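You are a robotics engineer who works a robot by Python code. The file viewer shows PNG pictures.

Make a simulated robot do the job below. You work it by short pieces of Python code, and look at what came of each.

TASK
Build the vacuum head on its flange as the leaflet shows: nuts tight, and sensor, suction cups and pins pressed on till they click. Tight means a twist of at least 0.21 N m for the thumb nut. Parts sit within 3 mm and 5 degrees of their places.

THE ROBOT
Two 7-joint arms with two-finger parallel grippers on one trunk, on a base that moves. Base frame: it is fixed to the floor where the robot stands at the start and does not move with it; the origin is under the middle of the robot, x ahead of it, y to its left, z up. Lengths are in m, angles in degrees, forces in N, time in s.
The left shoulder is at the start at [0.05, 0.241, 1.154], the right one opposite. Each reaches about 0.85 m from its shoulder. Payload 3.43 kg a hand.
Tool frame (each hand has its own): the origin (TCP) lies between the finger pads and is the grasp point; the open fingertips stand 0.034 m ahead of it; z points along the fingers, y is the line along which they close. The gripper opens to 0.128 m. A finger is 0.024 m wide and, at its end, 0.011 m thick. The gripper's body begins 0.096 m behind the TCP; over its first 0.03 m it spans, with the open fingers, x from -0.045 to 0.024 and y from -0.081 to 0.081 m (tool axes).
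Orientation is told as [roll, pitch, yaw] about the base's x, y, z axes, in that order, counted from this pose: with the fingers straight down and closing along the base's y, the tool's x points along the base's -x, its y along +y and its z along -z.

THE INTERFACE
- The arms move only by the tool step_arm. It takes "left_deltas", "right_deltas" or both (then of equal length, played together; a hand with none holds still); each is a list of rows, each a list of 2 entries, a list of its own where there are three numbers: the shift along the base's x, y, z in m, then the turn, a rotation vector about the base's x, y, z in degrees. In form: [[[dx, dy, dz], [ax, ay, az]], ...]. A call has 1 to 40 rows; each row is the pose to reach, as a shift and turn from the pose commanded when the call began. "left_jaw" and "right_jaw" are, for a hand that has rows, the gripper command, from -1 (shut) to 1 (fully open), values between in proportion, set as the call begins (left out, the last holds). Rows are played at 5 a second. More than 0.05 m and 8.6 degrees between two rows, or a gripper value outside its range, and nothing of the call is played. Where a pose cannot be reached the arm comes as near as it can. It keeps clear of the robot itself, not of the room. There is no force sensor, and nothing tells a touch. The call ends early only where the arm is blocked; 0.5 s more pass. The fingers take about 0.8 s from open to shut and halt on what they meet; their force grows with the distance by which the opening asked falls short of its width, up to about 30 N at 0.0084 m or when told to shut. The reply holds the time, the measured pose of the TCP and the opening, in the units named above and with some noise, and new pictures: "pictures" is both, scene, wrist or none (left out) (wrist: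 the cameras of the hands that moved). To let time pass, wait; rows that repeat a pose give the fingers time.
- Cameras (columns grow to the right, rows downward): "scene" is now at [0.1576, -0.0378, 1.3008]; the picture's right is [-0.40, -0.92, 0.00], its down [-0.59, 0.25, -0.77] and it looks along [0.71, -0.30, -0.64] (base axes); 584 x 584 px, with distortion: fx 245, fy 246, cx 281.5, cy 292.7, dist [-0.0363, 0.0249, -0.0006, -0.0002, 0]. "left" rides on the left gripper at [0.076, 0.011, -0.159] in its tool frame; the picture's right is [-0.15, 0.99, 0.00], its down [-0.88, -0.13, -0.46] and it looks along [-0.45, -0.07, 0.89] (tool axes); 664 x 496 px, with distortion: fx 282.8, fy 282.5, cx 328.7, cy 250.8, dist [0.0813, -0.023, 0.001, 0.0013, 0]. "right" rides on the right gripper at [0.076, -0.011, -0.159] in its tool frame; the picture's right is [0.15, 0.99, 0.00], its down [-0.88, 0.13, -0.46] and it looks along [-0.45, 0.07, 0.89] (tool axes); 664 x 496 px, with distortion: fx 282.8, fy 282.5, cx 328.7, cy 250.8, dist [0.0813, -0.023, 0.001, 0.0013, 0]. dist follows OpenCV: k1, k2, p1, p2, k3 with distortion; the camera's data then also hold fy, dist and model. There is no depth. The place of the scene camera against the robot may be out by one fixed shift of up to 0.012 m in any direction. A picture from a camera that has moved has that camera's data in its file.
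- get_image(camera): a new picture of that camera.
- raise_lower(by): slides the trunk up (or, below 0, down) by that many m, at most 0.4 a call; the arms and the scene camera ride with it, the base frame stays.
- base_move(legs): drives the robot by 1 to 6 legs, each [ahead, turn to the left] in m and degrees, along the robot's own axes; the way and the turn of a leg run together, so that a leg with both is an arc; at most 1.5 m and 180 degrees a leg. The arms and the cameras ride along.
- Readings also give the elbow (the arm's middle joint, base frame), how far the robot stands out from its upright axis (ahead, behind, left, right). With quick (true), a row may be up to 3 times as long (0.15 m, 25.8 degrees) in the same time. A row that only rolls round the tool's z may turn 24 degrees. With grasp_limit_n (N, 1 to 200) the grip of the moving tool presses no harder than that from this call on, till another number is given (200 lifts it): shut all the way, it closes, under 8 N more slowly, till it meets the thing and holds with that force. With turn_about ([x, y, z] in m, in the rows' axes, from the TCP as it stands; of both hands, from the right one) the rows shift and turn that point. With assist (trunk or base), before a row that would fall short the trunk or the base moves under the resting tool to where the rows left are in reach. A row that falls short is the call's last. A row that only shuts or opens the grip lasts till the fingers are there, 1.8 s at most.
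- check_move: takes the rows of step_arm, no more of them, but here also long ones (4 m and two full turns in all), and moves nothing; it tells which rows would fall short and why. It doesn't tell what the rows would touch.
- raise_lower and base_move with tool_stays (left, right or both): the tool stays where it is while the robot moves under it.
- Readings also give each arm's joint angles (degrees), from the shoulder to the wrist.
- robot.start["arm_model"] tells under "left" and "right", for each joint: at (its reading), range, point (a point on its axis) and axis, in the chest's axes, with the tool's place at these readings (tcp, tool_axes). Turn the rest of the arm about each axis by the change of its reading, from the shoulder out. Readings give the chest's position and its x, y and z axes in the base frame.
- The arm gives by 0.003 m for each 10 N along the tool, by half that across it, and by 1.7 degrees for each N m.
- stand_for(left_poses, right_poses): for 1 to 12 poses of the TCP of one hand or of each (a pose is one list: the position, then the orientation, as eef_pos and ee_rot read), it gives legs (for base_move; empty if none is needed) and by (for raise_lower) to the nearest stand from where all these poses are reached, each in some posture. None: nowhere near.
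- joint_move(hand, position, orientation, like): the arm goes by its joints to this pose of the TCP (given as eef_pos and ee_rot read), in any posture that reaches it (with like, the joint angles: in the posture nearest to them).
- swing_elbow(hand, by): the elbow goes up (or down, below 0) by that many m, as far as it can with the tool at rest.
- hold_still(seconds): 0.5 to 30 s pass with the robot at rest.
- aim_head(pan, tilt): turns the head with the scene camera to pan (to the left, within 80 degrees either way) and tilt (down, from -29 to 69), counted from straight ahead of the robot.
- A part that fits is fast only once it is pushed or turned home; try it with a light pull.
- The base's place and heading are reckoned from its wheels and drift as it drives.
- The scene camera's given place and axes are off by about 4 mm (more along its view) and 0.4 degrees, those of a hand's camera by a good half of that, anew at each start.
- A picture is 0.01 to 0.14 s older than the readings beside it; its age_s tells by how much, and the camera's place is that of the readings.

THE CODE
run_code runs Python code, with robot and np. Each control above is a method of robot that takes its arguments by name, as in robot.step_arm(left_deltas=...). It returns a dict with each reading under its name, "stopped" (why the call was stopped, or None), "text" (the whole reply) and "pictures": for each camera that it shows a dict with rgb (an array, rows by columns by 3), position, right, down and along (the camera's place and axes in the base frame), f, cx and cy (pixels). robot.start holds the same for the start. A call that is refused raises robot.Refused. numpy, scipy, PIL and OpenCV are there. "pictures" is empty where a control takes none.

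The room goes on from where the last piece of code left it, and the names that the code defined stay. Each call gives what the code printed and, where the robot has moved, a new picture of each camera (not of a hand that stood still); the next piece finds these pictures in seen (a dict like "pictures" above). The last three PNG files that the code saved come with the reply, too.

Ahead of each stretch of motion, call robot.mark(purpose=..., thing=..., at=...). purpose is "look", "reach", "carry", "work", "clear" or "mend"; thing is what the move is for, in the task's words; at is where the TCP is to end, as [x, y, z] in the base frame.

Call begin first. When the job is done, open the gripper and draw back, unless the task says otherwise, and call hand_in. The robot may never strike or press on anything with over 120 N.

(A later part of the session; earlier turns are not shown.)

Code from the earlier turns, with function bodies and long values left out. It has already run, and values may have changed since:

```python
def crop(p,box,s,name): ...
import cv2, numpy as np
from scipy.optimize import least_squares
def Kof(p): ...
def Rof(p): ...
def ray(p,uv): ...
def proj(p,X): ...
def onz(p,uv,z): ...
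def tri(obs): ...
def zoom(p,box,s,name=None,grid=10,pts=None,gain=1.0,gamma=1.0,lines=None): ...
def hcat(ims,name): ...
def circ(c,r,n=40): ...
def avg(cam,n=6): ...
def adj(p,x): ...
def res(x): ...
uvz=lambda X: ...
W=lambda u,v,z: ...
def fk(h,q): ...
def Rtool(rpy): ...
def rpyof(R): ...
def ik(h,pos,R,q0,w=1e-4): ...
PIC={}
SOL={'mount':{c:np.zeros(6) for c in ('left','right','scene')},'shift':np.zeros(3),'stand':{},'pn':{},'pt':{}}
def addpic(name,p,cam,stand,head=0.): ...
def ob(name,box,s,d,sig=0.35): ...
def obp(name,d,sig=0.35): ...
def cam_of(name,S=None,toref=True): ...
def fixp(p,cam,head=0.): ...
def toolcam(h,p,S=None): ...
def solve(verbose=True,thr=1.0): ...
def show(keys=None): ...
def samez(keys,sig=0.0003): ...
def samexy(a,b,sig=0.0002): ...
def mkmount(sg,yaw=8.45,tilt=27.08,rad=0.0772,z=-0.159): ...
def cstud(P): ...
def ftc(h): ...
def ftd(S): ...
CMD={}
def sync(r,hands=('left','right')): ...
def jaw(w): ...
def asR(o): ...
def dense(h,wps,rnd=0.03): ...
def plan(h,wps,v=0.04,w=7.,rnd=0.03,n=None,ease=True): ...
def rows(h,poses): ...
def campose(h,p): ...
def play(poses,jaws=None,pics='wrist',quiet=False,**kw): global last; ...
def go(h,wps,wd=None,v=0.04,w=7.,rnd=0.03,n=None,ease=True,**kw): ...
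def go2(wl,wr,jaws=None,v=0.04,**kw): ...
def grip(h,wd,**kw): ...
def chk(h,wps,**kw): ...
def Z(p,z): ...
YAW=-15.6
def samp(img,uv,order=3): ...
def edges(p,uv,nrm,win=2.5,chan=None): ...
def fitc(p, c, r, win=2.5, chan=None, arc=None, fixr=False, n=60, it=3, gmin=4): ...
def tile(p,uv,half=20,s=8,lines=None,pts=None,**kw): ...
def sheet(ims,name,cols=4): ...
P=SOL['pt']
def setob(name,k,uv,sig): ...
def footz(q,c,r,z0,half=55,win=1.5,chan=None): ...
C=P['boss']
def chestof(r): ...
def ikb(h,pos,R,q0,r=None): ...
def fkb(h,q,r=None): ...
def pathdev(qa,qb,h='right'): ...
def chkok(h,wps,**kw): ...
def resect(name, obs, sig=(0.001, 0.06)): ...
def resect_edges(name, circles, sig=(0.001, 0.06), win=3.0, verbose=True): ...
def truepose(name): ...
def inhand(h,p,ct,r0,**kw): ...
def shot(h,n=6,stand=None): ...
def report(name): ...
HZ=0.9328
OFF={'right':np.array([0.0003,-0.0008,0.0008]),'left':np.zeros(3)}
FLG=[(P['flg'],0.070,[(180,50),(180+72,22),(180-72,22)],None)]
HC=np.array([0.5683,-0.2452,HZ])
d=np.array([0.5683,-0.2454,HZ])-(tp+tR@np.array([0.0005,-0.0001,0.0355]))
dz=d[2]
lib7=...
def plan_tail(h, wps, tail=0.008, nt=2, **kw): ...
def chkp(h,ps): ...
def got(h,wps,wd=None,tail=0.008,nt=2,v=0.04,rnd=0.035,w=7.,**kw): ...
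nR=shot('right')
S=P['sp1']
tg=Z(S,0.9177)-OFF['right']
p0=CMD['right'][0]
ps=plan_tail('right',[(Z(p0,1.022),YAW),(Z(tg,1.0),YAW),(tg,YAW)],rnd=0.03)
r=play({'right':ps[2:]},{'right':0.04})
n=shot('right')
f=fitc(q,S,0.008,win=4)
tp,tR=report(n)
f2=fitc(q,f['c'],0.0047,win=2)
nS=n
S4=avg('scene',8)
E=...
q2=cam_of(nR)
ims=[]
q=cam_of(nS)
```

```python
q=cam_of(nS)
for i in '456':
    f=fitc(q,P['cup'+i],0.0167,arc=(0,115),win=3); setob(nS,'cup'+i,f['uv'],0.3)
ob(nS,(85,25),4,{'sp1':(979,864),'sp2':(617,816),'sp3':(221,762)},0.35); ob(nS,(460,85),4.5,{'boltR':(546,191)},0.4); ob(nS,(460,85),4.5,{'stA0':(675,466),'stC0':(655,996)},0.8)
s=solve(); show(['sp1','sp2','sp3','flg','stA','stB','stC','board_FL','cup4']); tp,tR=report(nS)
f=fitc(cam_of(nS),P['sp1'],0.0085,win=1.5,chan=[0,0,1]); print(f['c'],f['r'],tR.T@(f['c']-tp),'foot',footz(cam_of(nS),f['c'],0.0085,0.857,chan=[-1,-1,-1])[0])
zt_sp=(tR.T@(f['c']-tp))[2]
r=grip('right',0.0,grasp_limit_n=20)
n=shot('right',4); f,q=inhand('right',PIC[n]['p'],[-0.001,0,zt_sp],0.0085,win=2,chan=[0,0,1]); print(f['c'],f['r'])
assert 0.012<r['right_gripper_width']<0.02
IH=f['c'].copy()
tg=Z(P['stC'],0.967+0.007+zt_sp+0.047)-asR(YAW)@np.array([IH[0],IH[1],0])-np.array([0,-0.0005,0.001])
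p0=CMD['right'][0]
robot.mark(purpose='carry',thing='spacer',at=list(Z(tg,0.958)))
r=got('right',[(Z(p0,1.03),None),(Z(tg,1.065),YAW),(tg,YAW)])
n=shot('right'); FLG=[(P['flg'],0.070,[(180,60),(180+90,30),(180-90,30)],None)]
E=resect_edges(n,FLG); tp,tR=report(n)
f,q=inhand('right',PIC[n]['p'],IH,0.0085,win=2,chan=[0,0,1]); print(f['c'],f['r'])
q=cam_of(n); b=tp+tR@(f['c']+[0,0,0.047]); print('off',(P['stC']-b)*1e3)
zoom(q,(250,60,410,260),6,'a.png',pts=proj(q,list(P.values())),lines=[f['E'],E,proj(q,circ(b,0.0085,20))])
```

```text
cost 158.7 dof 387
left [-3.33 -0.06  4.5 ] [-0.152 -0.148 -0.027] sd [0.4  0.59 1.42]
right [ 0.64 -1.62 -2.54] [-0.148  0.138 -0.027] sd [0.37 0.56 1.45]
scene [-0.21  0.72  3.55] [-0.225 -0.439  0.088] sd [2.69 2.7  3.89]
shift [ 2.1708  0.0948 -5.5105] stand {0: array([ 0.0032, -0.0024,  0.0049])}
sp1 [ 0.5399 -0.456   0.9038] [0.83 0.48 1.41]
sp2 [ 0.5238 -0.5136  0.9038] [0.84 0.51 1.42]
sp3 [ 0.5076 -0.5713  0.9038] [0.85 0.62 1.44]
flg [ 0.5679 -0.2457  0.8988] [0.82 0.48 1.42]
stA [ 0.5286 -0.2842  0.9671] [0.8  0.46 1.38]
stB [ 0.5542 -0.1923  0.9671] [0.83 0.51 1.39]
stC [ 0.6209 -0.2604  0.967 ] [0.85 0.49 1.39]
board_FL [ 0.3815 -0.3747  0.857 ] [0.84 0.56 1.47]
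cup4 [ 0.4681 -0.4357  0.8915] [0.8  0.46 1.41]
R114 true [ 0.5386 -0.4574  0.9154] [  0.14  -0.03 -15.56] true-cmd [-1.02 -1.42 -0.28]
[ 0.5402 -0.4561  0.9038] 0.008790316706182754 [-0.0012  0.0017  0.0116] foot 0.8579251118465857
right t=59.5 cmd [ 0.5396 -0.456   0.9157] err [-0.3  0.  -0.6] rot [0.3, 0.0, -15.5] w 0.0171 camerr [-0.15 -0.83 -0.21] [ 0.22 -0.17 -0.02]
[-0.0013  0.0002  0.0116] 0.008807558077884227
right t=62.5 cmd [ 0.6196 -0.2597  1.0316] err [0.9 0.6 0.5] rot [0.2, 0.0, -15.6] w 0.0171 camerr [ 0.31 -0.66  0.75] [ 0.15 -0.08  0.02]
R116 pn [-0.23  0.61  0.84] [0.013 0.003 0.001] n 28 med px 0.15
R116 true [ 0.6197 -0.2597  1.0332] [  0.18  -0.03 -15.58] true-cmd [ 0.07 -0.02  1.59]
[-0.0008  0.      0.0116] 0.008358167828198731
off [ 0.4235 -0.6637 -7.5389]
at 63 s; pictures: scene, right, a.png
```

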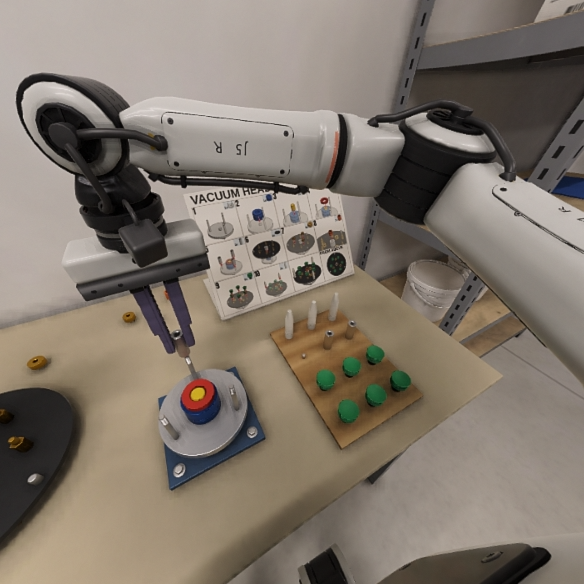

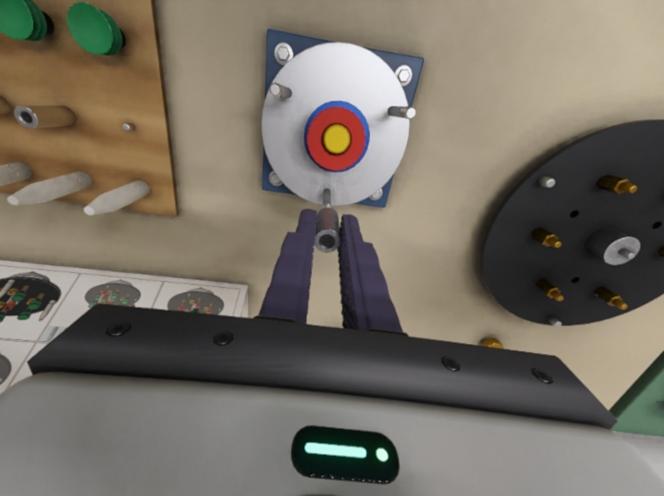

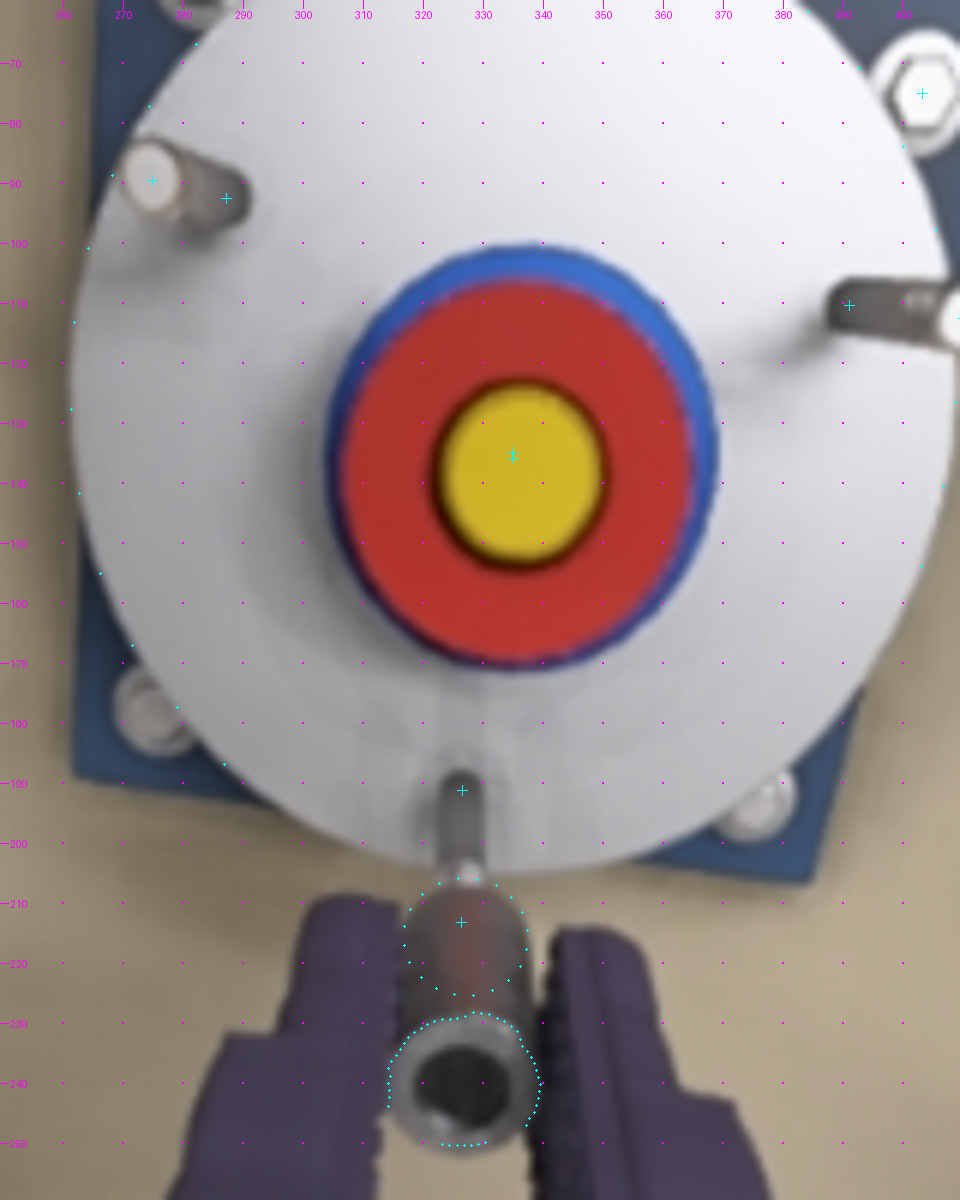

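```python
d=np.array([0.0,-0.0005,0]); p0=CMD['right'][0]
r=go('right',[(p0+d+[0,0,-0.003],None),(p0+d+[0,0,-0.015],None)],v=0.004,rnd=0.002)
n=shot('right'); E=resect_edges(n,FLG); tp,tR=report(n)
f,q=inhand('right',PIC[n]['p'],IH,0.0052,win=2); print(f['c'],f['r'])
q=cam_of(n); b=tp+tR@(IH+[0,0,0.047]); print('off',(P['stC']-b)*1e3)
zoom(q,(290,170,370,270),9,'a.png',pts=proj(q,list(P.values())),lines=[f['E'],E,proj(q,circ(b,0.0085,20))])
```

```text
right t=63.9 cmd [ 0.6196 -0.2602  1.0166] err [ 1.1 -1.6  1. ] rot [0.3, 0.1, -15.5] w 0.0171 camerr [ 0.91 -1.57  1.49] [ 0.26 -0.04  0.02]
R117 pn [-0.94  0.45  0.68] [0.011 0.016 0.001] n 27 med px 0.16
R117 true [ 0.6195 -0.2613  1.0188] [  0.27   0.05 -15.58] true-cmd [-0.07 -1.08  2.14]
[-0.0015 -0.0002  0.0116] 0.005432689778148921
off [0.0433 0.8058 6.9054]
at 64 s; pictures: scene, right, a.png
```

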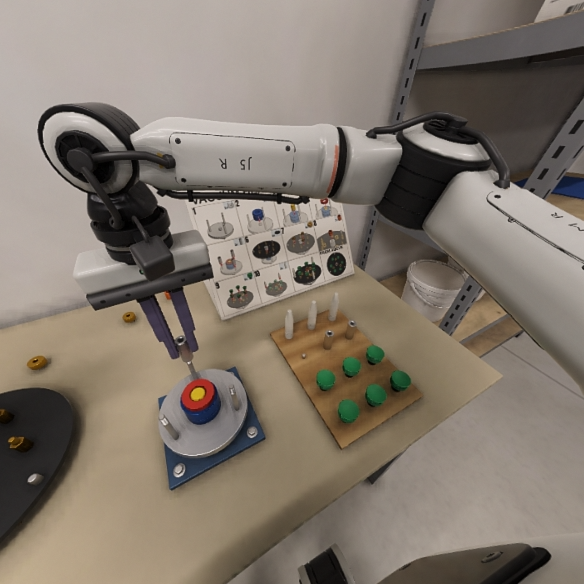

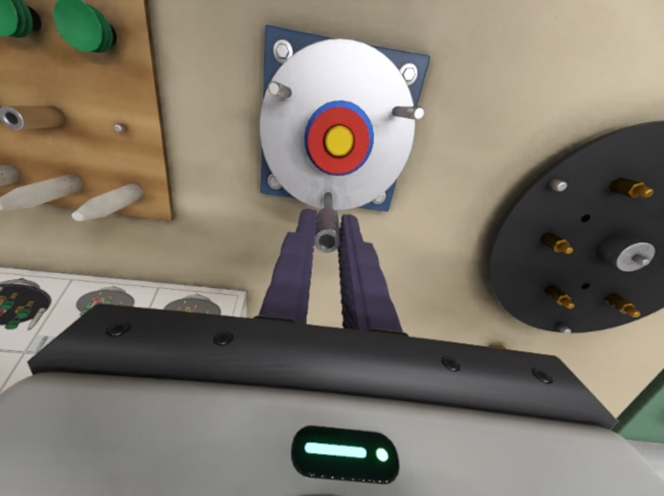

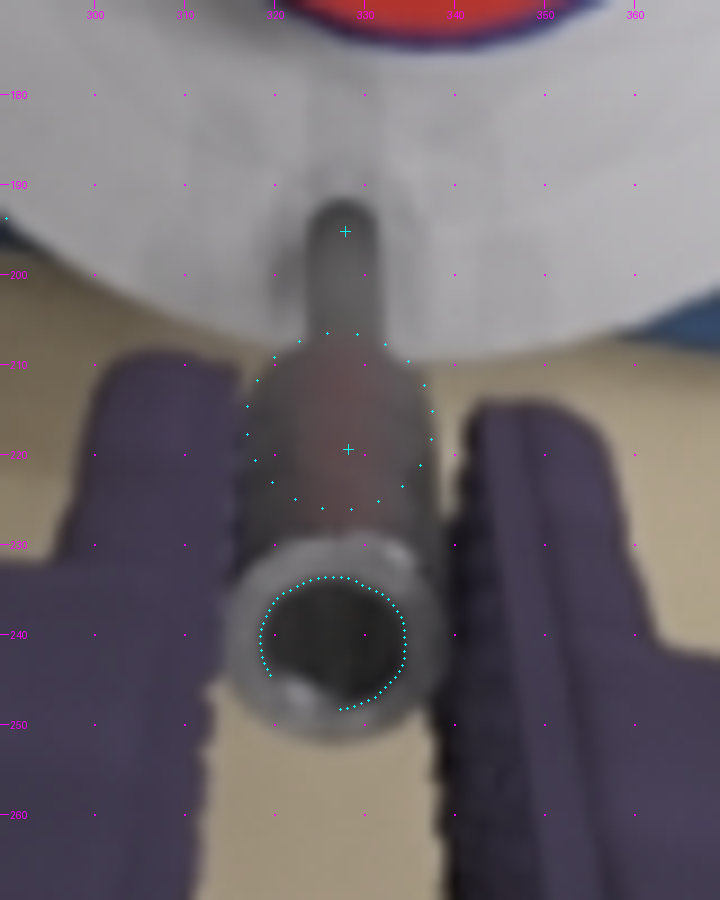

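```python
p0=CMD['right'][0]; d=np.array([0.0002,0.0006,0])
r=got('right',[(p0+d+[0,0,-0.006],None),(p0+d+[0,0,-0.0615],None)],v=0.012,tail=0.005)
FLG2=[(P['flg'],0.070,[(180,50),(180+72,22),(180-72,22)],None)]
n=shot('right'); E=resect_edges(n,FLG); tp,tR=report(n)
f,q=inhand('right',PIC[n]['p'],IH,0.0052,win=2); print(f['c'],f['r'])
q=cam_of(n); b=tp+tR@(IH+[0,0,0.047]); print('off',(P['stC0']-b)*1e3)
zoom(q,(290,170,370,270),9,'a.png',pts=proj(q,list(P.values())),lines=[f['E'],E,proj(q,circ(b,0.0085,20))])
```

```text
right t=66.2 cmd [ 0.6198 -0.2596  0.9551] err [ 1.3 -1.3 -0.8] rot [0.1, 0.1, -15.5] w 0.0171 camerr [ 1.57 -0.04  2.18] [ 0.14 -0.03  0.06]
R118 pn [-1.1  -0.74  0.12] [-0.009  0.015 -0.001] n 27 med px 0.22
R118 true [ 0.6202 -0.2604  0.9574] [  0.13   0.03 -15.54] true-cmd [ 0.42 -0.8   2.28]
[-0.0015 -0.0002  0.0116] 0.0055399554887073585
off [-0.6125  0.0568  0.0139]
at 66 s; pictures: scene, right, a.png
```

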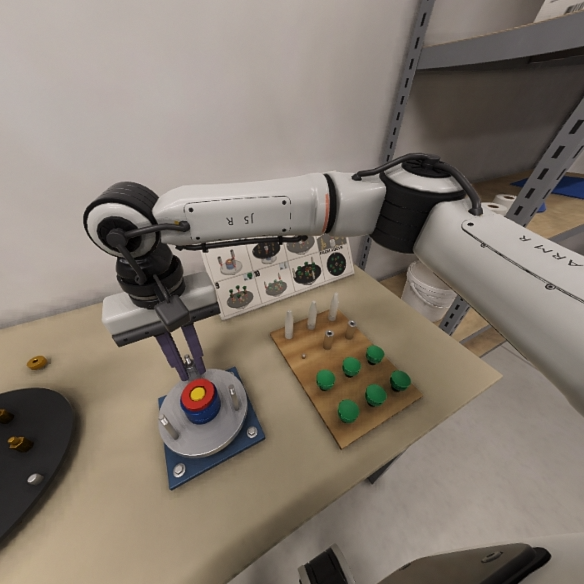

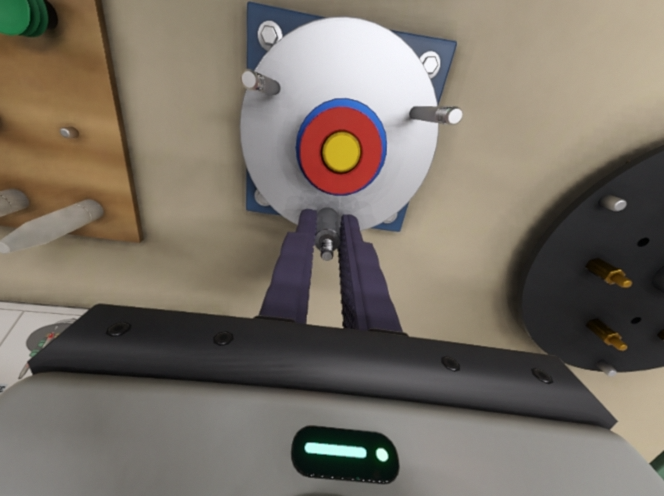

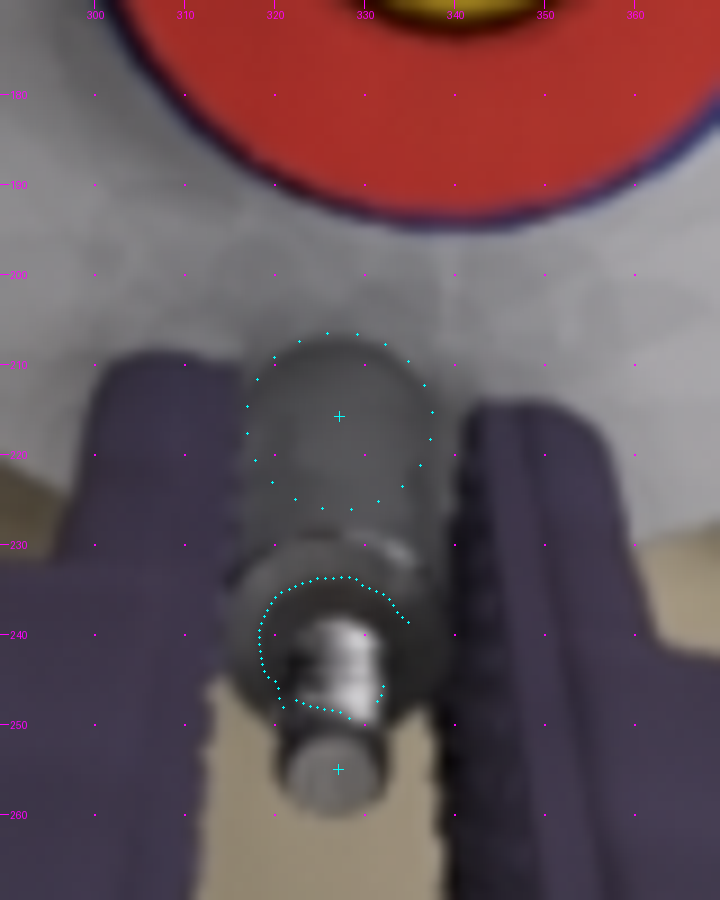

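```python
lib8=r'''
def gmask(name,wd,held=()):
    e=PIC[name]; q=toolcam(e['cam'],e['p']); M=np.zeros(e['p']['rgb'].shape[:2],np.uint8)
    def hull(X): cv2.fillConvexPoly(M,cv2.convexHull(np.round(proj(q,np.array(X))).astype(np.int32)),1)
    for sg in (-1,1):
        hull([[x,sg*(wd/2+y),z] for x in(-.013,.013) for y in(0,.012) for z in(.034,-.01)])
        hull([[x,sg*(wd/2+y),.006] for x in(-.014,.014) for y in(0,.018)]+[[x,sg*(wd/2+y),-.09] for x in(-.014,.014) for y in(0,.022)])
    for c,r,z1 in held: hull(np.r_[circ(c,r,16),circ(Z(c,z1),r,16)])
    if e['cam']=='right': poly=[(0,365),(95,300),(560,350),(664,420),(664,496),(0,496)]
    else: poly=[(0,440),(85,352),(605,300),(664,345),(664,496),(0,496)]
    cv2.fillPoly(M,[np.array(poly,np.int32)],1)
    return cv2.dilate(M,np.ones((7,7),np.uint8))
def resect2(name,circles,mask,sig=(0.001,0.06),win=3.,verbose=True,step=3):
    for it in range(3):
        q=cam_of(name); items=[]
        for c,r,arc,chan in circles:
            c=np.array(c); d=c-q['position']; a0=np.arctan2(d[1],d[0])
            if (d@q['along'])/np.linalg.norm(d)<0.5: continue
            arcs=[(0,178)] if arc is None else ([arc] if np.isscalar(arc[0]) else arc)
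            st=step if r>0.03 else 15
            t=np.concatenate([np.radians(np.linspace(m-hf,m+hf,max(4,int(2*hf/st)))) for m,hf in arcs])+a0
            e=np.c_[np.cos(t),np.sin(t),0*t]; X=c+r*e; uv=proj(q,X); T=proj(q,X+1e-4*np.c_[-e[:,1],e[:,0],0*t])-uv
            N=np.c_[T[:,1],-T[:,0]]; N/=np.linalg.norm(N,axis=1)[:,None]; N*=np.sign(((proj(q,X+1e-4*e)-uv)*N).sum(1))[:,None]
            ins=(uv[:,0]>6)&(uv[:,0]<657)&(uv[:,1]>6)&(uv[:,1]<480)
            ins[ins]&=mask[uv[ins,1].round().astype(int),uv[ins,0].round().astype(int)]==0
            if ins.sum()<3: continue
            X,uv,N=X[ins],uv[ins],N[ins]
            Ee,g=edges(q,uv,N,win if it==0 else 1.5,chan); m=g>6; items.append((X[m],Ee[m],N[m]))
        X=np.concatenate([i[0] for i in items]); E=np.concatenate([i[1] for i in items]); N=np.concatenate([i[2] for i in items])
        def f(x):
            SOL['pn'][name]=x; e=((proj(cam_of(name),X)-E)*N).sum(1)/0.4
            return np.r_[np.sign(e)*np.sqrt(np.log1p(e*e)),x[:3]/sig[0],x[3:]/np.radians(sig[1])]
        s=least_squares(f,SOL['pn'].get(name,np.zeros(6)),x_scale=1e-3); SOL['pn'][name]=s.x
    if verbose: print(name,'pn',(s.x[:3]*1e3).round(2),np.degrees(s.x[3:]).round(3),'n',len(X),'med px',round(float(np.median(np.abs(s.fun[:-6])))*0.4,2))
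    return E
'''
open('lib8.py','w').write(lib8); exec(lib8)
FLGA=[(P['flg'],0.070,None,None)]
CUPS=lambda ks:[(P['cup%d'%i],0.0167,(0,110),None) for i in ks]
def reach_spacer(k,yaw0):
    S=P[k]; tg=Z(S,0.9165)-np.array([-0.0008,-0.001,0.0]); p0=CMD['right'][0]
    robot.mark(purpose='reach',thing='spacer',at=list(tg))
    r=got('right',[(Z(p0,1.025),yaw0),(Z(tg,1.0),YAW),(tg,YAW)],wd=0.04,rnd=0.03); print(r['right_joint angles'])
    n=shot('right'); resect2(n,CUPS([4,5,6])+FLGA,gmask(n,0.04)); tp,tR=report(n)
    q=cam_of(n); f=fitc(q,S,0.0087,win=3,chan=[0,0,1]); ct=tR.T@(f['c']-tp); print(f['c'],f['r'],S,ct)
    return n,ct
robot.mark(purpose='clear',thing='spacer',at=list(Z(CMD['right'][0],1.025)))
r=grip('right',0.032,pics='none')
n,ct=reach_spacer('sp2',YAW)
```

```text
right t=66.7 cmd [ 0.6198 -0.2596  0.9551] err [ 1.3 -1.3 -0.9] rot [0.1, 0.0, -15.6] w 0.032
right t=69.9 cmd [ 0.5246 -0.5126  0.9165] err [-1.   1.4  1.2] rot [0.1, 0.1, -15.6] w 0.0399 camerr [0.82 0.47 1.73] [0.18 0.03 0.06]
[91.5, 55.9, -92.3, 109.5, -89.4, 88.7, -130.7]
R119 pn [-0.72 -1.18 -1.04] [ 0.01   0.024 -0.016] n 73 med px 0.2
R119 true [ 0.5246 -0.5133  0.9171] [  0.17   0.11 -15.55] true-cmd [ 0.04 -0.71  0.65]
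[ 0.5241 -0.5138  0.9038] 0.008809003583354444 [ 0.5238 -0.5136  0.9038] [ 0.0004 -0.0007  0.0133]
at 70 s; pictures: scene, right
```

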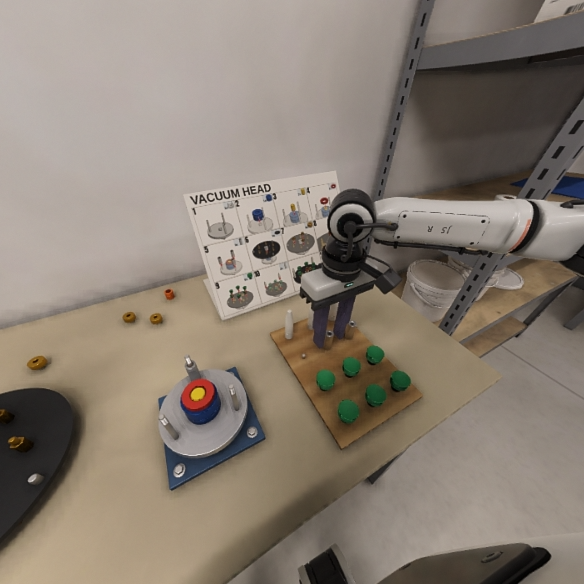

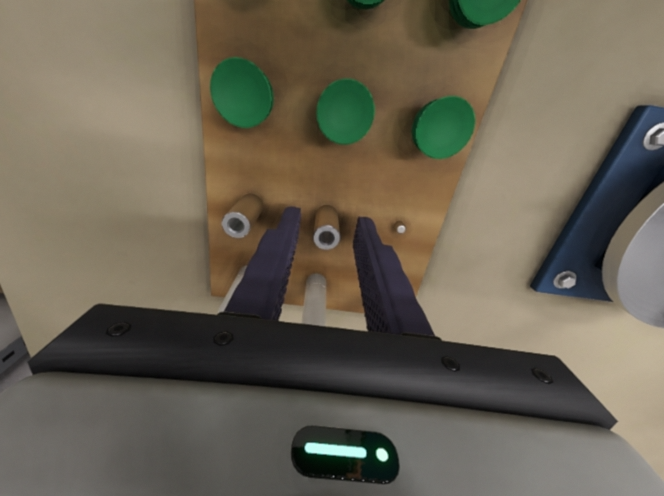

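```python
def carry_spacer(ct,stud,yaw):
    r=grip('right',0.0,grasp_limit_n=20)
    n=shot('right',4); f,q=inhand('right',PIC[n]['p'],[ct[0],0,ct[2]],0.0087,win=2,chan=[0,0,1]); print('in hand',f['c'],f['r'])
    assert 0.012<r['right_gripper_width']<0.02
    IH=f['c'].copy(); IH[1]=-0.0001
    tg=Z(P[stud],0.967+0.008+ct[2]+0.047)-asR(yaw)@np.array([IH[0],IH[1],0])-np.array([0,-0.0006,0.0018])
    p0=CMD['right'][0]
    robot.mark(purpose='carry',thing='spacer',at=list(Z(tg,0.958)))
    r=got('right',[(Z(p0,1.03),None),(Z(tg,1.068),yaw),(tg,yaw)]); print(r['right_joint angles'])
    return IH
def look_spacer(IH,stud):
    n=shot('right'); E=resect2(n,FLGA,gmask(n,0.017,[(IH,0.009,IH[2]+0.047)])); tp,tR=report(n)
    f,q=inhand('right',PIC[n]['p'],IH,0.0053,win=2); print('hole',f['c'],f['r'])
    q=cam_of(n); b=tp+tR@(IH+[0,0,0.047]); print('off',(P[stud]-b)*1e3)
    zoom(q,(240,90,420,270),5.5,'a.png',pts=proj(q,list(P.values())),lines=[f['E'],E,proj(q,circ(b,0.0085,20))])
    return P[stud]-b
IH=carry_spacer(ct,'stB',YAW-30); d=look_spacer(IH,'stB')
```

```text
right t=71.5 cmd [ 0.5246 -0.5126  0.9165] err [-1.   1.6  1.5] rot [0.1, 0.1, -15.6] w 0.0172 camerr [0.87 0.64 1.95] [0.17 0.02 0.06]
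in hand [0.0001 0.0001 0.0133] 0.008654129769094783
right t=75.1 cmd [ 0.5544 -0.1917  1.0335] err [ 0.4  0.6 -1.1] rot [0.0, 0.0, -45.6] w 0.0172 camerr [ 0.4  -0.71  2.03] [ 0.   -0.05 -0.01]
[109.2, 4.4, -88.4, 95.6, -70.7, 91.1, -62.6]
R121 pn [-0.48 -0.17 -1.42] [ 0.013  0.019 -0.004] n 70 med px 0.08
R121 true [ 0.5542 -0.1925  1.0341] [  0.04  -0.01 -45.61] true-cmd [-0.13 -0.85  0.58]
hole [ 0.0001 -0.0001  0.0133] 0.0054084301345700475
off [ 0.0929  0.2287 -6.6783]
at 75 s; pictures: scene, right, a.png
```

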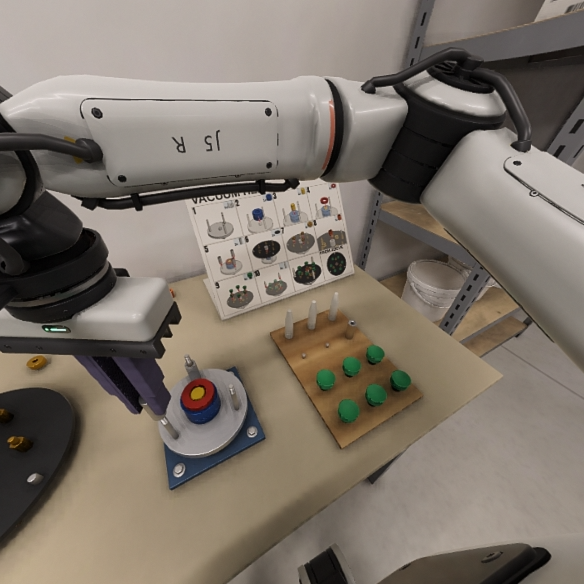

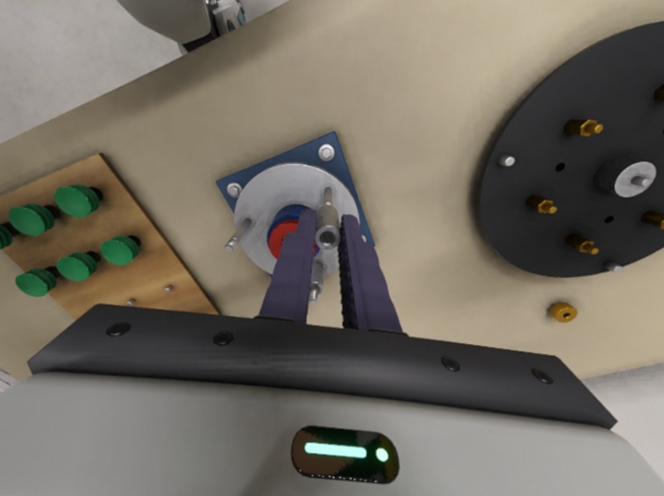

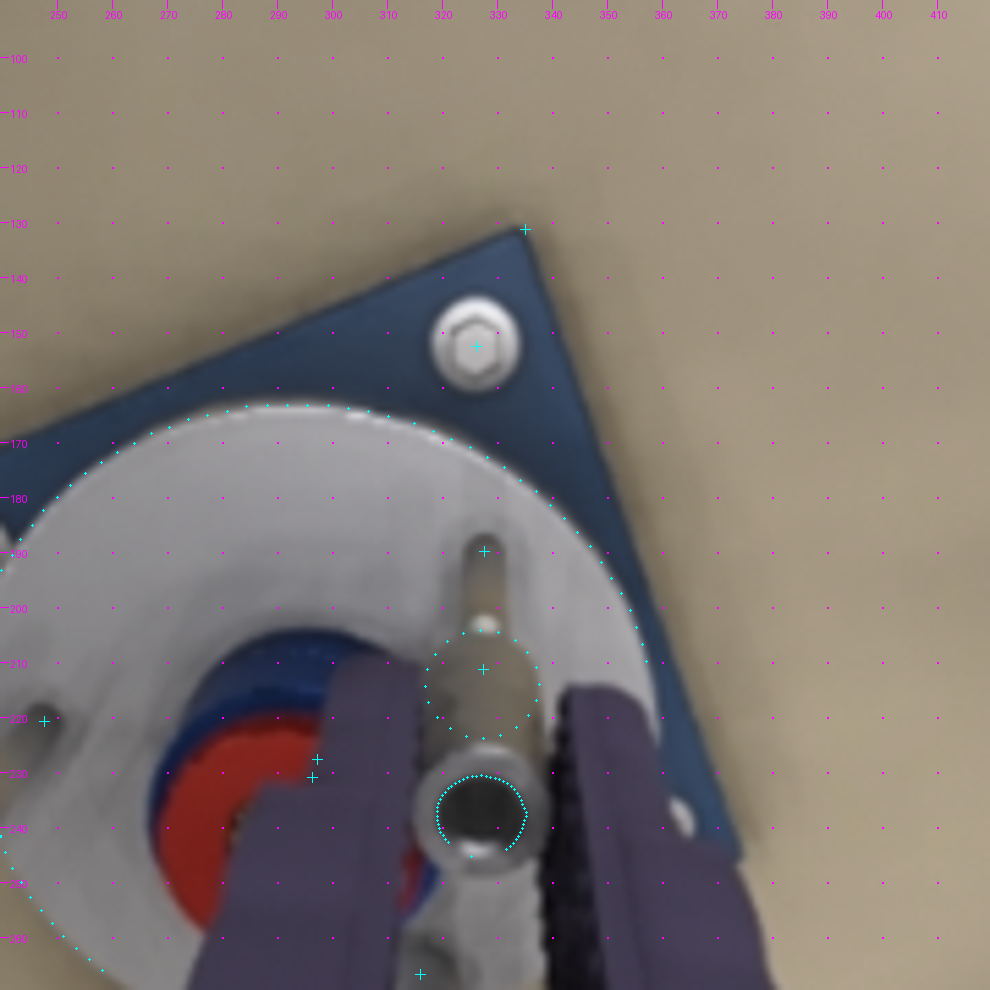

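```python
def insert_spacer(IH,stud,d):
    p0=CMD['right'][0]; dd=np.array([d[0],d[1],0]); z0=d[2]
    r=go('right',[(p0+dd+[0,0,-0.003],None),(p0+dd+[0,0,z0-0.008],None)],v=0.004,rnd=0.002)
    n=shot('right',4); resect2(n,FLGA,gmask(n,0.017,[(IH,0.009,IH[2]+0.047)])); tp,tR=report(n)
    f,q=inhand('right',PIC[n]['p'],IH,0.0053,win=2); e=P[stud]-(tp+tR@(IH+[0,0,0.047])); print('hole',f['c'],f['r'],'off',e*1e3)
    assert e[2]>0.005 and np.linalg.norm(f['c']-IH)<0.0008
    p0=CMD['right'][0]; dd=0.7*np.array([e[0],e[1],0]); dz=P['stA0'][2]-(P[stud][2]-e[2])
    r=got('right',[(p0+dd+[0,0,-0.006],None),(p0+dd+[0,0,dz-0.0003],None)],v=0.012,tail=0.005)
    return look_spacer(IH,stud+'0')
e=insert_spacer(IH,'stB',d)
```

```text
right t=76.7 cmd [ 0.5545 -0.1915  1.0188] err [-2.1  0.2 -0.3] rot [0.0, 0.0, -45.5] w 0.0172 camerr [ 0.47 -0.82  0.56] [-0.09 -0.13  0.07]
R122 pn [-0.69 -0.4  -0.93] [ 0.003  0.018 -0.006] n 67 med px 0.08
R122 true [ 0.5542 -0.1927  1.0185] [  0.02  -0.14 -45.54] true-cmd [-0.27 -1.21 -0.39]
hole [ 0.0001 -0.0001  0.0133] 0.0054025875593086406 off [0.0679 0.4712 8.9683]
right t=78.8 cmd [ 0.5545 -0.1911  0.9592] err [-0.3 -0.3 -0.2] rot [0.2, 0.0, -45.6] w 0.0172 camerr [1.2  0.57 0.63] [ 0.09 -0.09 -0.08]
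R123 pn [-0.35 -1.32 -0.31] [-0.004  0.01  -0.009] n 61 med px 0.09
R123 true [ 0.5553 -0.1919  0.9595] [  0.11   0.   -45.69] true-cmd [ 0.81 -0.78  0.31]
hole [-0.0001 -0.0001  0.0133] 0.005685400195286541
off [-0.9526 -0.4314 -0.3948]
at 79 s; pictures: scene, right, a.png
```

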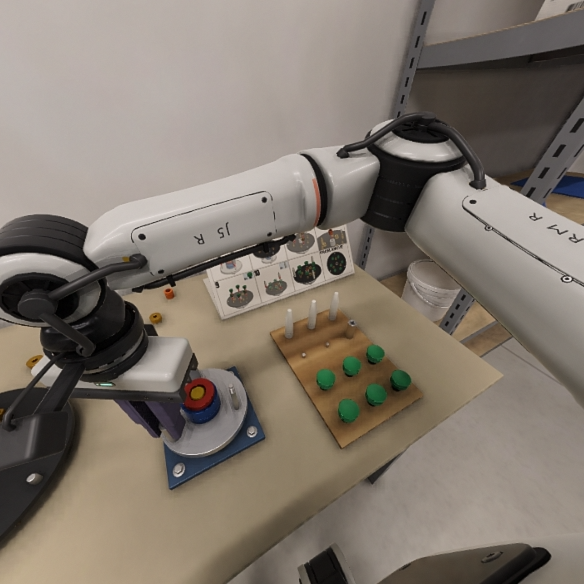

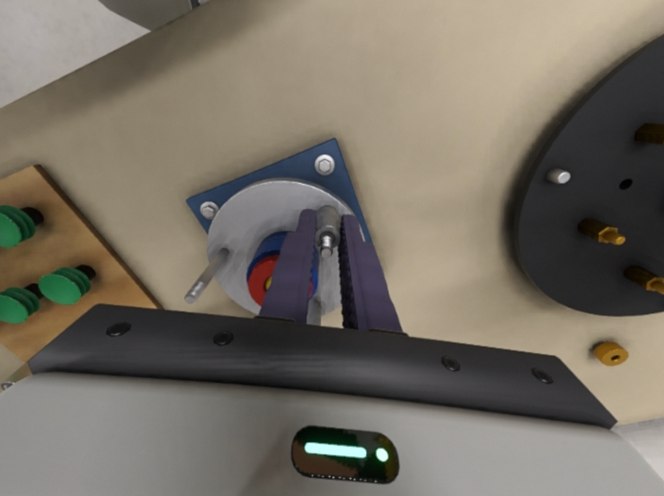

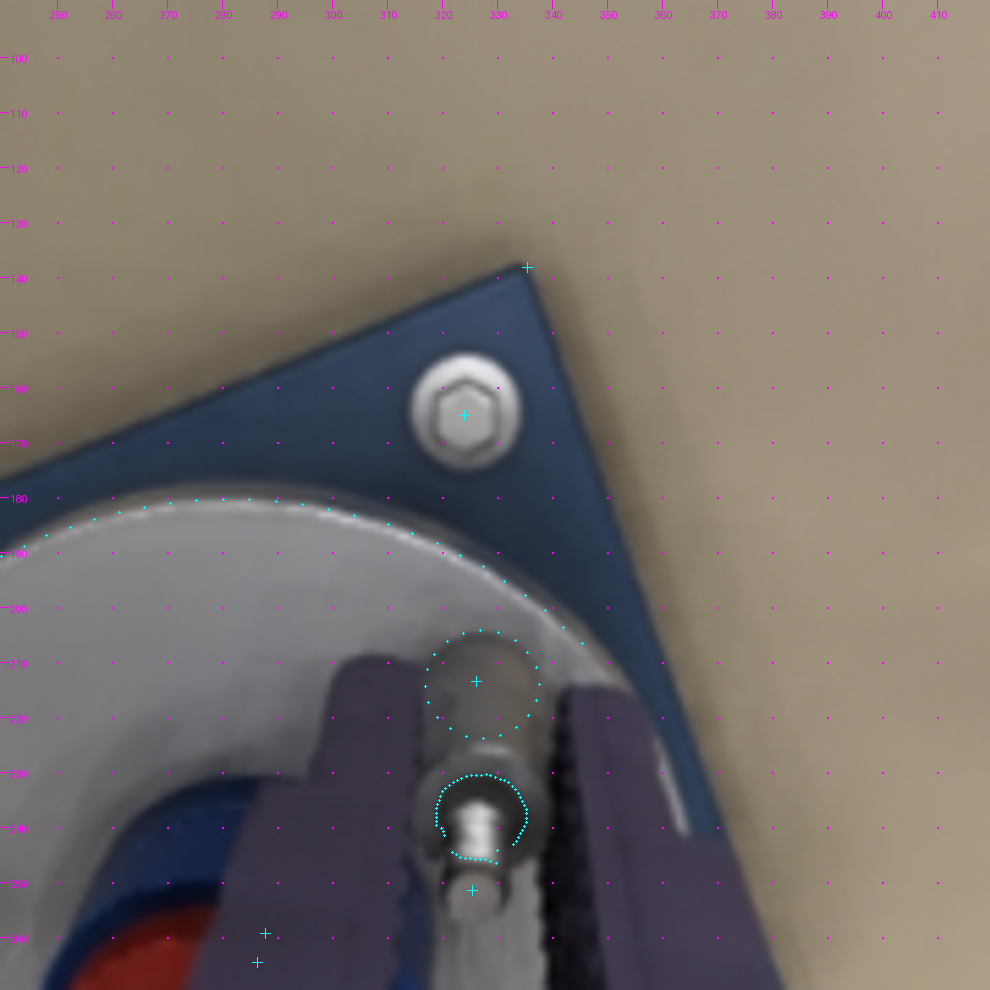

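```python
robot.mark(purpose='clear',thing='spacer',at=list(Z(CMD['right'][0],1.025)))
r=grip('right',0.032,pics='none')
n,ct=reach_spacer('sp3',YAW-30)
```

```text
right t=79.6 cmd [ 0.5545 -0.1911  0.9592] err [-0.3 -0.2 -0.2] rot [0.2, 0.0, -45.6] w 0.0318
right t=83.4 cmd [ 0.5084 -0.5703  0.9165] err [-1.4 -1.  -0.3] rot [0.1, 0.0, -15.5] w 0.0402 camerr [0.48 0.07 1.13] [ 0.13 -0.19 -0.03]
[93.4, 63.3, -94.8, 107.0, -89.0, 87.8, -140.7]
R124 pn [-1.3  -0.33 -1.25] [-0.03   0.024  0.027] n 42 med px 0.1
R124 true [ 0.5076 -0.5706  0.9164] [  0.15  -0.13 -15.6 ] true-cmd [-0.89 -0.3  -0.14]
[ 0.5077 -0.5715  0.9038] 0.008885846139805009 [ 0.5076 -0.5713  0.9038] [-0.0003 -0.0009  0.0126]
at 83 s; pictures: scene, right
```

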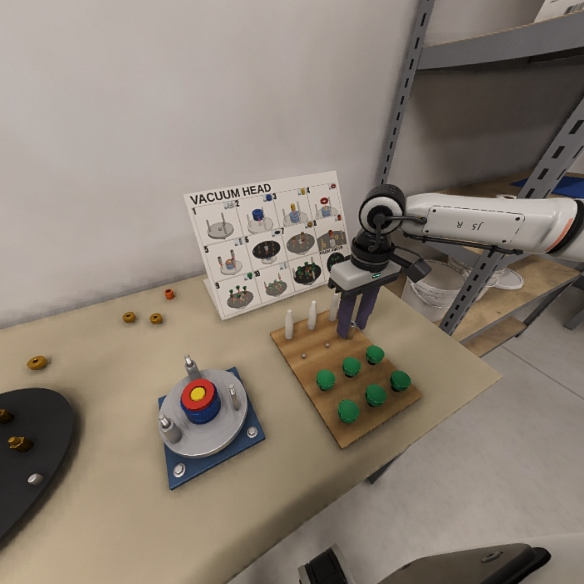

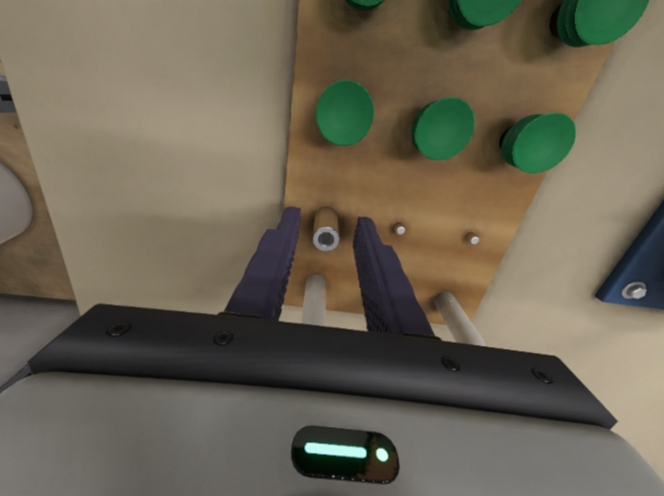

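```python
IH=carry_spacer(ct,'stA',YAW+30); d=look_spacer(IH,'stA')
```

```text
right t=85.0 cmd [ 0.5084 -0.5703  0.9165] err [-1.4 -1.2 -0.3] rot [0.1, 0.0, -15.5] w 0.0172 camerr [ 0.49 -0.1   1.14] [ 0.11 -0.2  -0.04]
in hand [-0.0004  0.0001  0.0126] 0.00878835284820872
right t=88.3 cmd [ 0.5282 -0.2836  1.0328] err [-1.4 -0.1 -0.8] rot [0.0, -0.3, 14.4] w 0.0172 camerr [ 0.71 -0.49  0.02] [ 0.09 -0.29 -0.22]
[106.8, 22.0, -86.5, 109.4, -72.2, 93.7, -125.6]
R126 pn [-1.11  0.85 -0.18] [0.018 0.021 0.011] n 62 med px 0.12
R126 true [ 0.5278 -0.2831  1.0326] [ 0.04 -0.28 14.19] true-cmd [-0.46  0.43 -0.18]
hole [-0.0007 -0.0001  0.0126] 0.005388221599086493
off [ 0.1844 -1.1446 -5.9504]
at 88 s; pictures: scene, right, a.png
```

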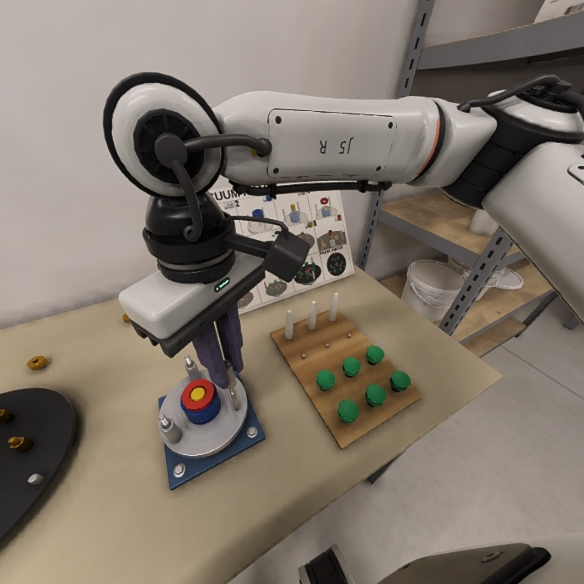

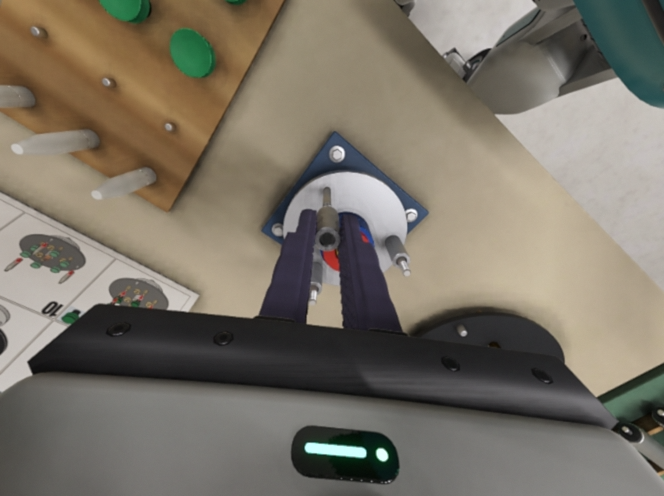

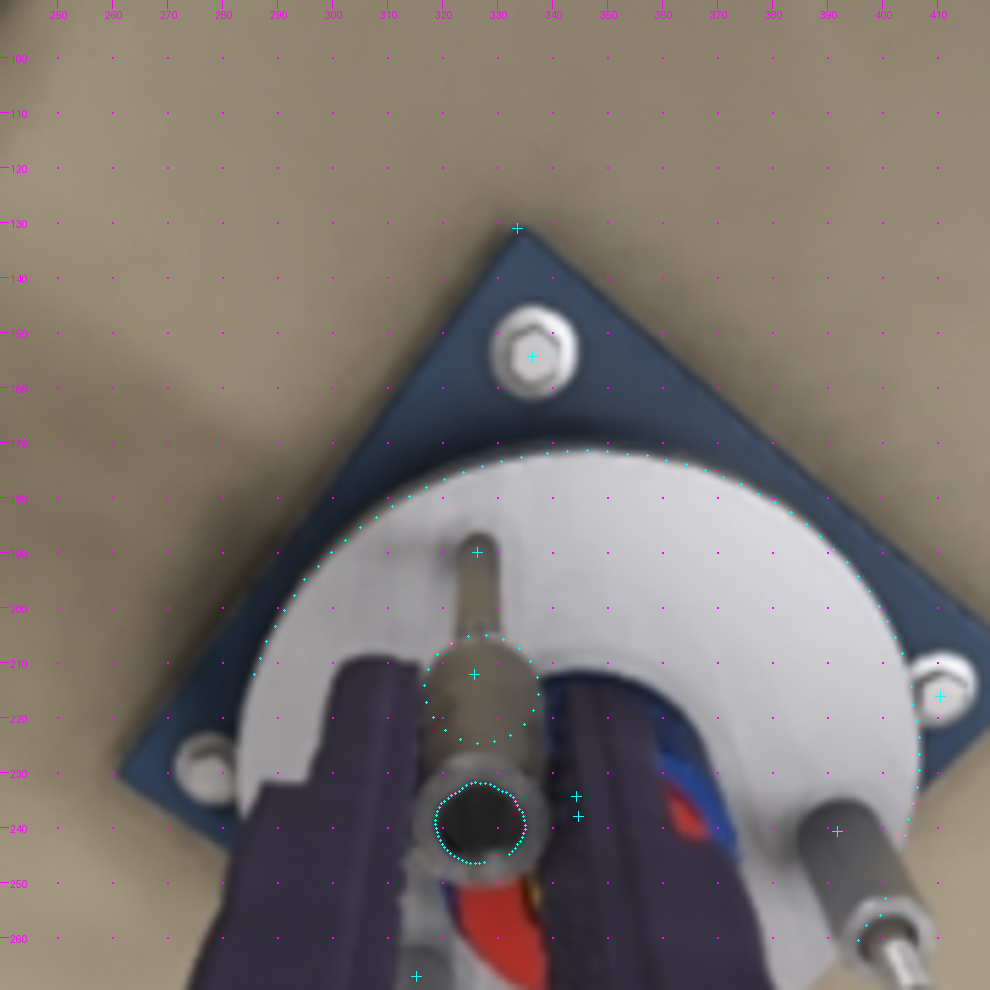

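```python
e=insert_spacer(IH,'stA',d*[1,0.85,1])
```

```text
right t=89.7 cmd [ 0.5284 -0.2845  1.0188] err [-0.7  0.2  0.4] rot [0.2, -0.2, 14.3] w 0.0172 camerr [ 1.25 -0.42  1.06] [ 0.3  -0.19 -0.2 ]
R127 pn [-1.44  0.09 -0.29] [0.01  0.026 0.007] n 60 med px 0.13
R127 true [ 0.5281 -0.2848  1.0196] [ 0.26 -0.23 14.21] true-cmd [-0.27 -0.3   0.74]
hole [-0.0007 -0.0001  0.0126] 0.005390329898841223 off [-0.0822  0.355   7.0807]
right t=91.9 cmd [ 0.5284 -0.2843  0.9573] err [-0.2  0.4 -0.9] rot [0.1, -0.2, 14.3] w 0.0172 camerr [0.56 0.28 1.63] [ 0.2  -0.28 -0.18]
R128 pn [-0.91 -0.82 -0.56] [-0.013  0.014 -0.002] n 43 med px 0.08
R128 true [ 0.528  -0.2849  0.9584] [ 0.11 -0.31 14.22] true-cmd [-0.39 -0.58  1.05]
hole [-0.0005 -0.0001  0.0126] 0.005574130046940156
off [ 0.0029  0.5262 -0.0098]
at 92 s; pictures: scene, right, a.png
```

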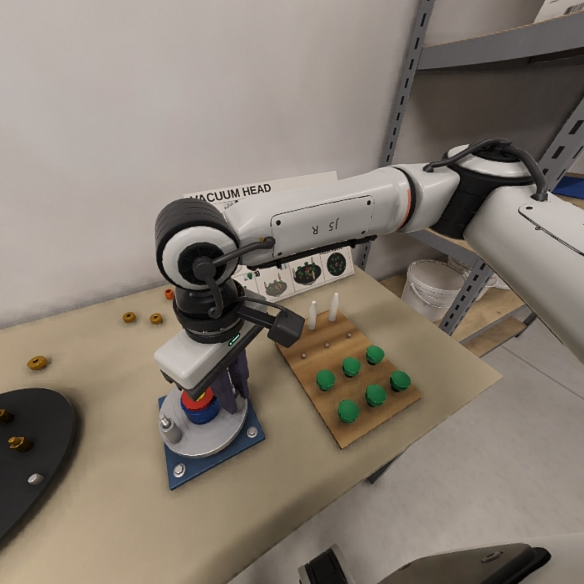

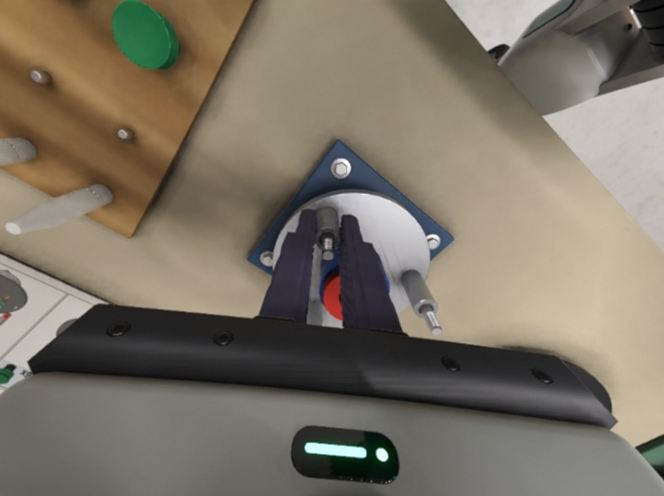

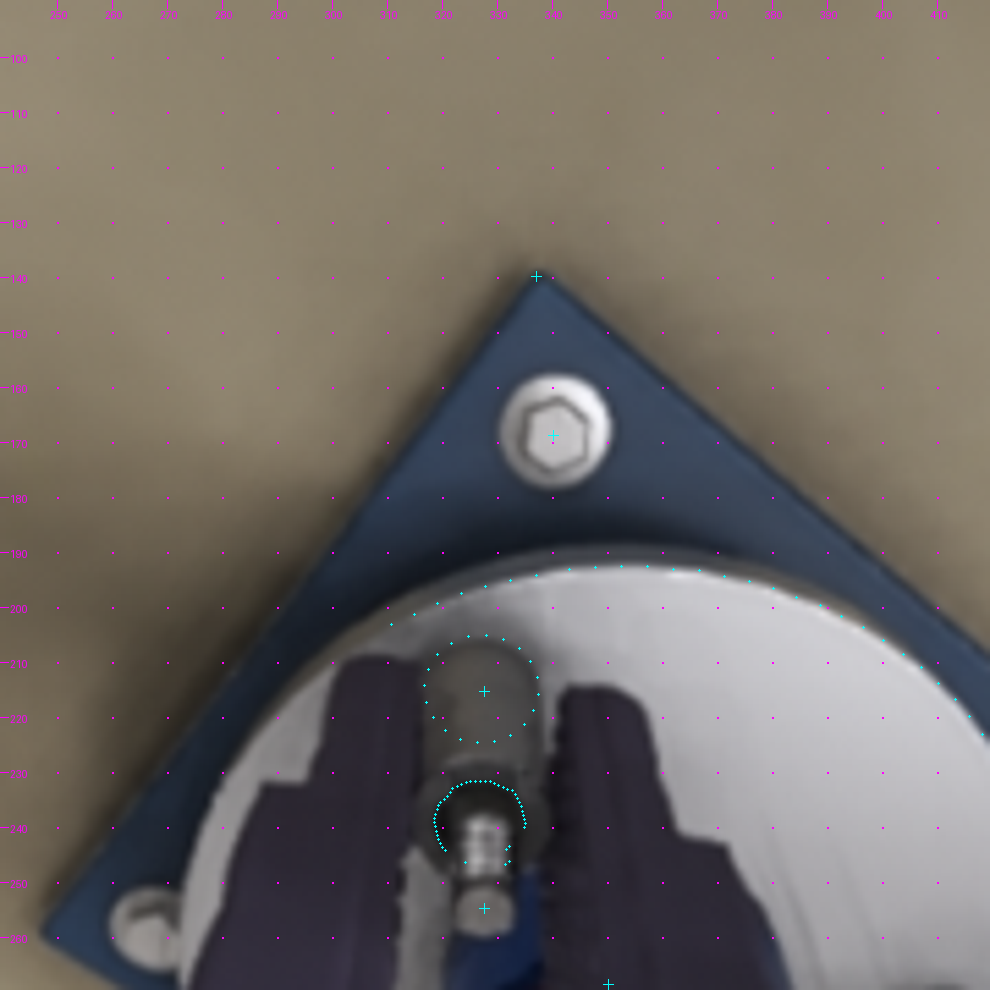

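```python
robot.mark(purpose='clear',thing='spacer',at=[0.45,-0.49,1.03])
r=grip('right',0.032,pics='none')
nL=shot('left'); print('left now',campose('left',PIC[nL]['p'])[0]-CMD['left'][0], np.array(r['left_eef_pos'])-CMD['left'][0])
HUB=(P['hA']+P['hB']+P['hC'])/3
OFF['left']=np.array([-0.0005,0.0015,-0.0015])
p0=CMD['right'][0]
wr=[(Z(p0,1.03),YAW+30),([0.455,-0.48,1.04],YAW)]; wl=[(Z(HUB,0.99)-OFF['left'],YAW),(Z(HUB,0.925)-OFF['left'],YAW)]
pr=plan('right',wr,rnd=0.03); pl=plan('left',wl,n=len(pr)); chkp('right',pr); chkp('left',pl)
robot.mark(purpose='reach',thing='black plate',at=list(Z(HUB,0.913)))
r=play({'left':pl,'right':pr},{'left':0.064}); print(r['left_joint angles'],r['right_joint angles'])
nP=shot('left',8); nR2=shot('right',8); nS5=shot('scene',8)
q=cam_of(nP); zoom(q,(150,30,510,340),3.6,'a.png',pts=proj(q,list(P.values())),gamma=.7,grid=20)
q=cam_of(nR2); zoom(q,(470,120,664,330),6,'b.png',pts=proj(q,list(P.values())))
```

```text
right t=92.7 cmd [ 0.5284 -0.2843  0.9573] err [-0.3  0.5 -1. ] rot [0.1, -0.2, 14.3] w 0.032
left now [-0.0006  0.0016  0.0001] [-0.0005  0.002  -0.0018]
left t=95.0 cmd [0.73   0.0506 0.9265] err [1.2 2.5 0.6] rot [-0.1, 0.2, -15.8] w 0.0643 camerr [ 2.04  2.49 -2.13] [-0.09  0.14 -0.18]
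right t=95.0 cmd [ 0.455 -0.48   1.04 ] err [-0.2  0.1 -0.4] rot [0.1, 0.2, -15.5] w 0.032 camerr [ 0.64  0.41 -0.04] [0.06 0.1  0.11]
[118.4, 62.9, -124.3, 105.3, -79.8, 78.7, -138.4] [109.8, 60.9, -88.0, 121.8, -71.1, 101.2, -121.5]
at 95 s; pictures: scene, right, left, a.png, b.png
```

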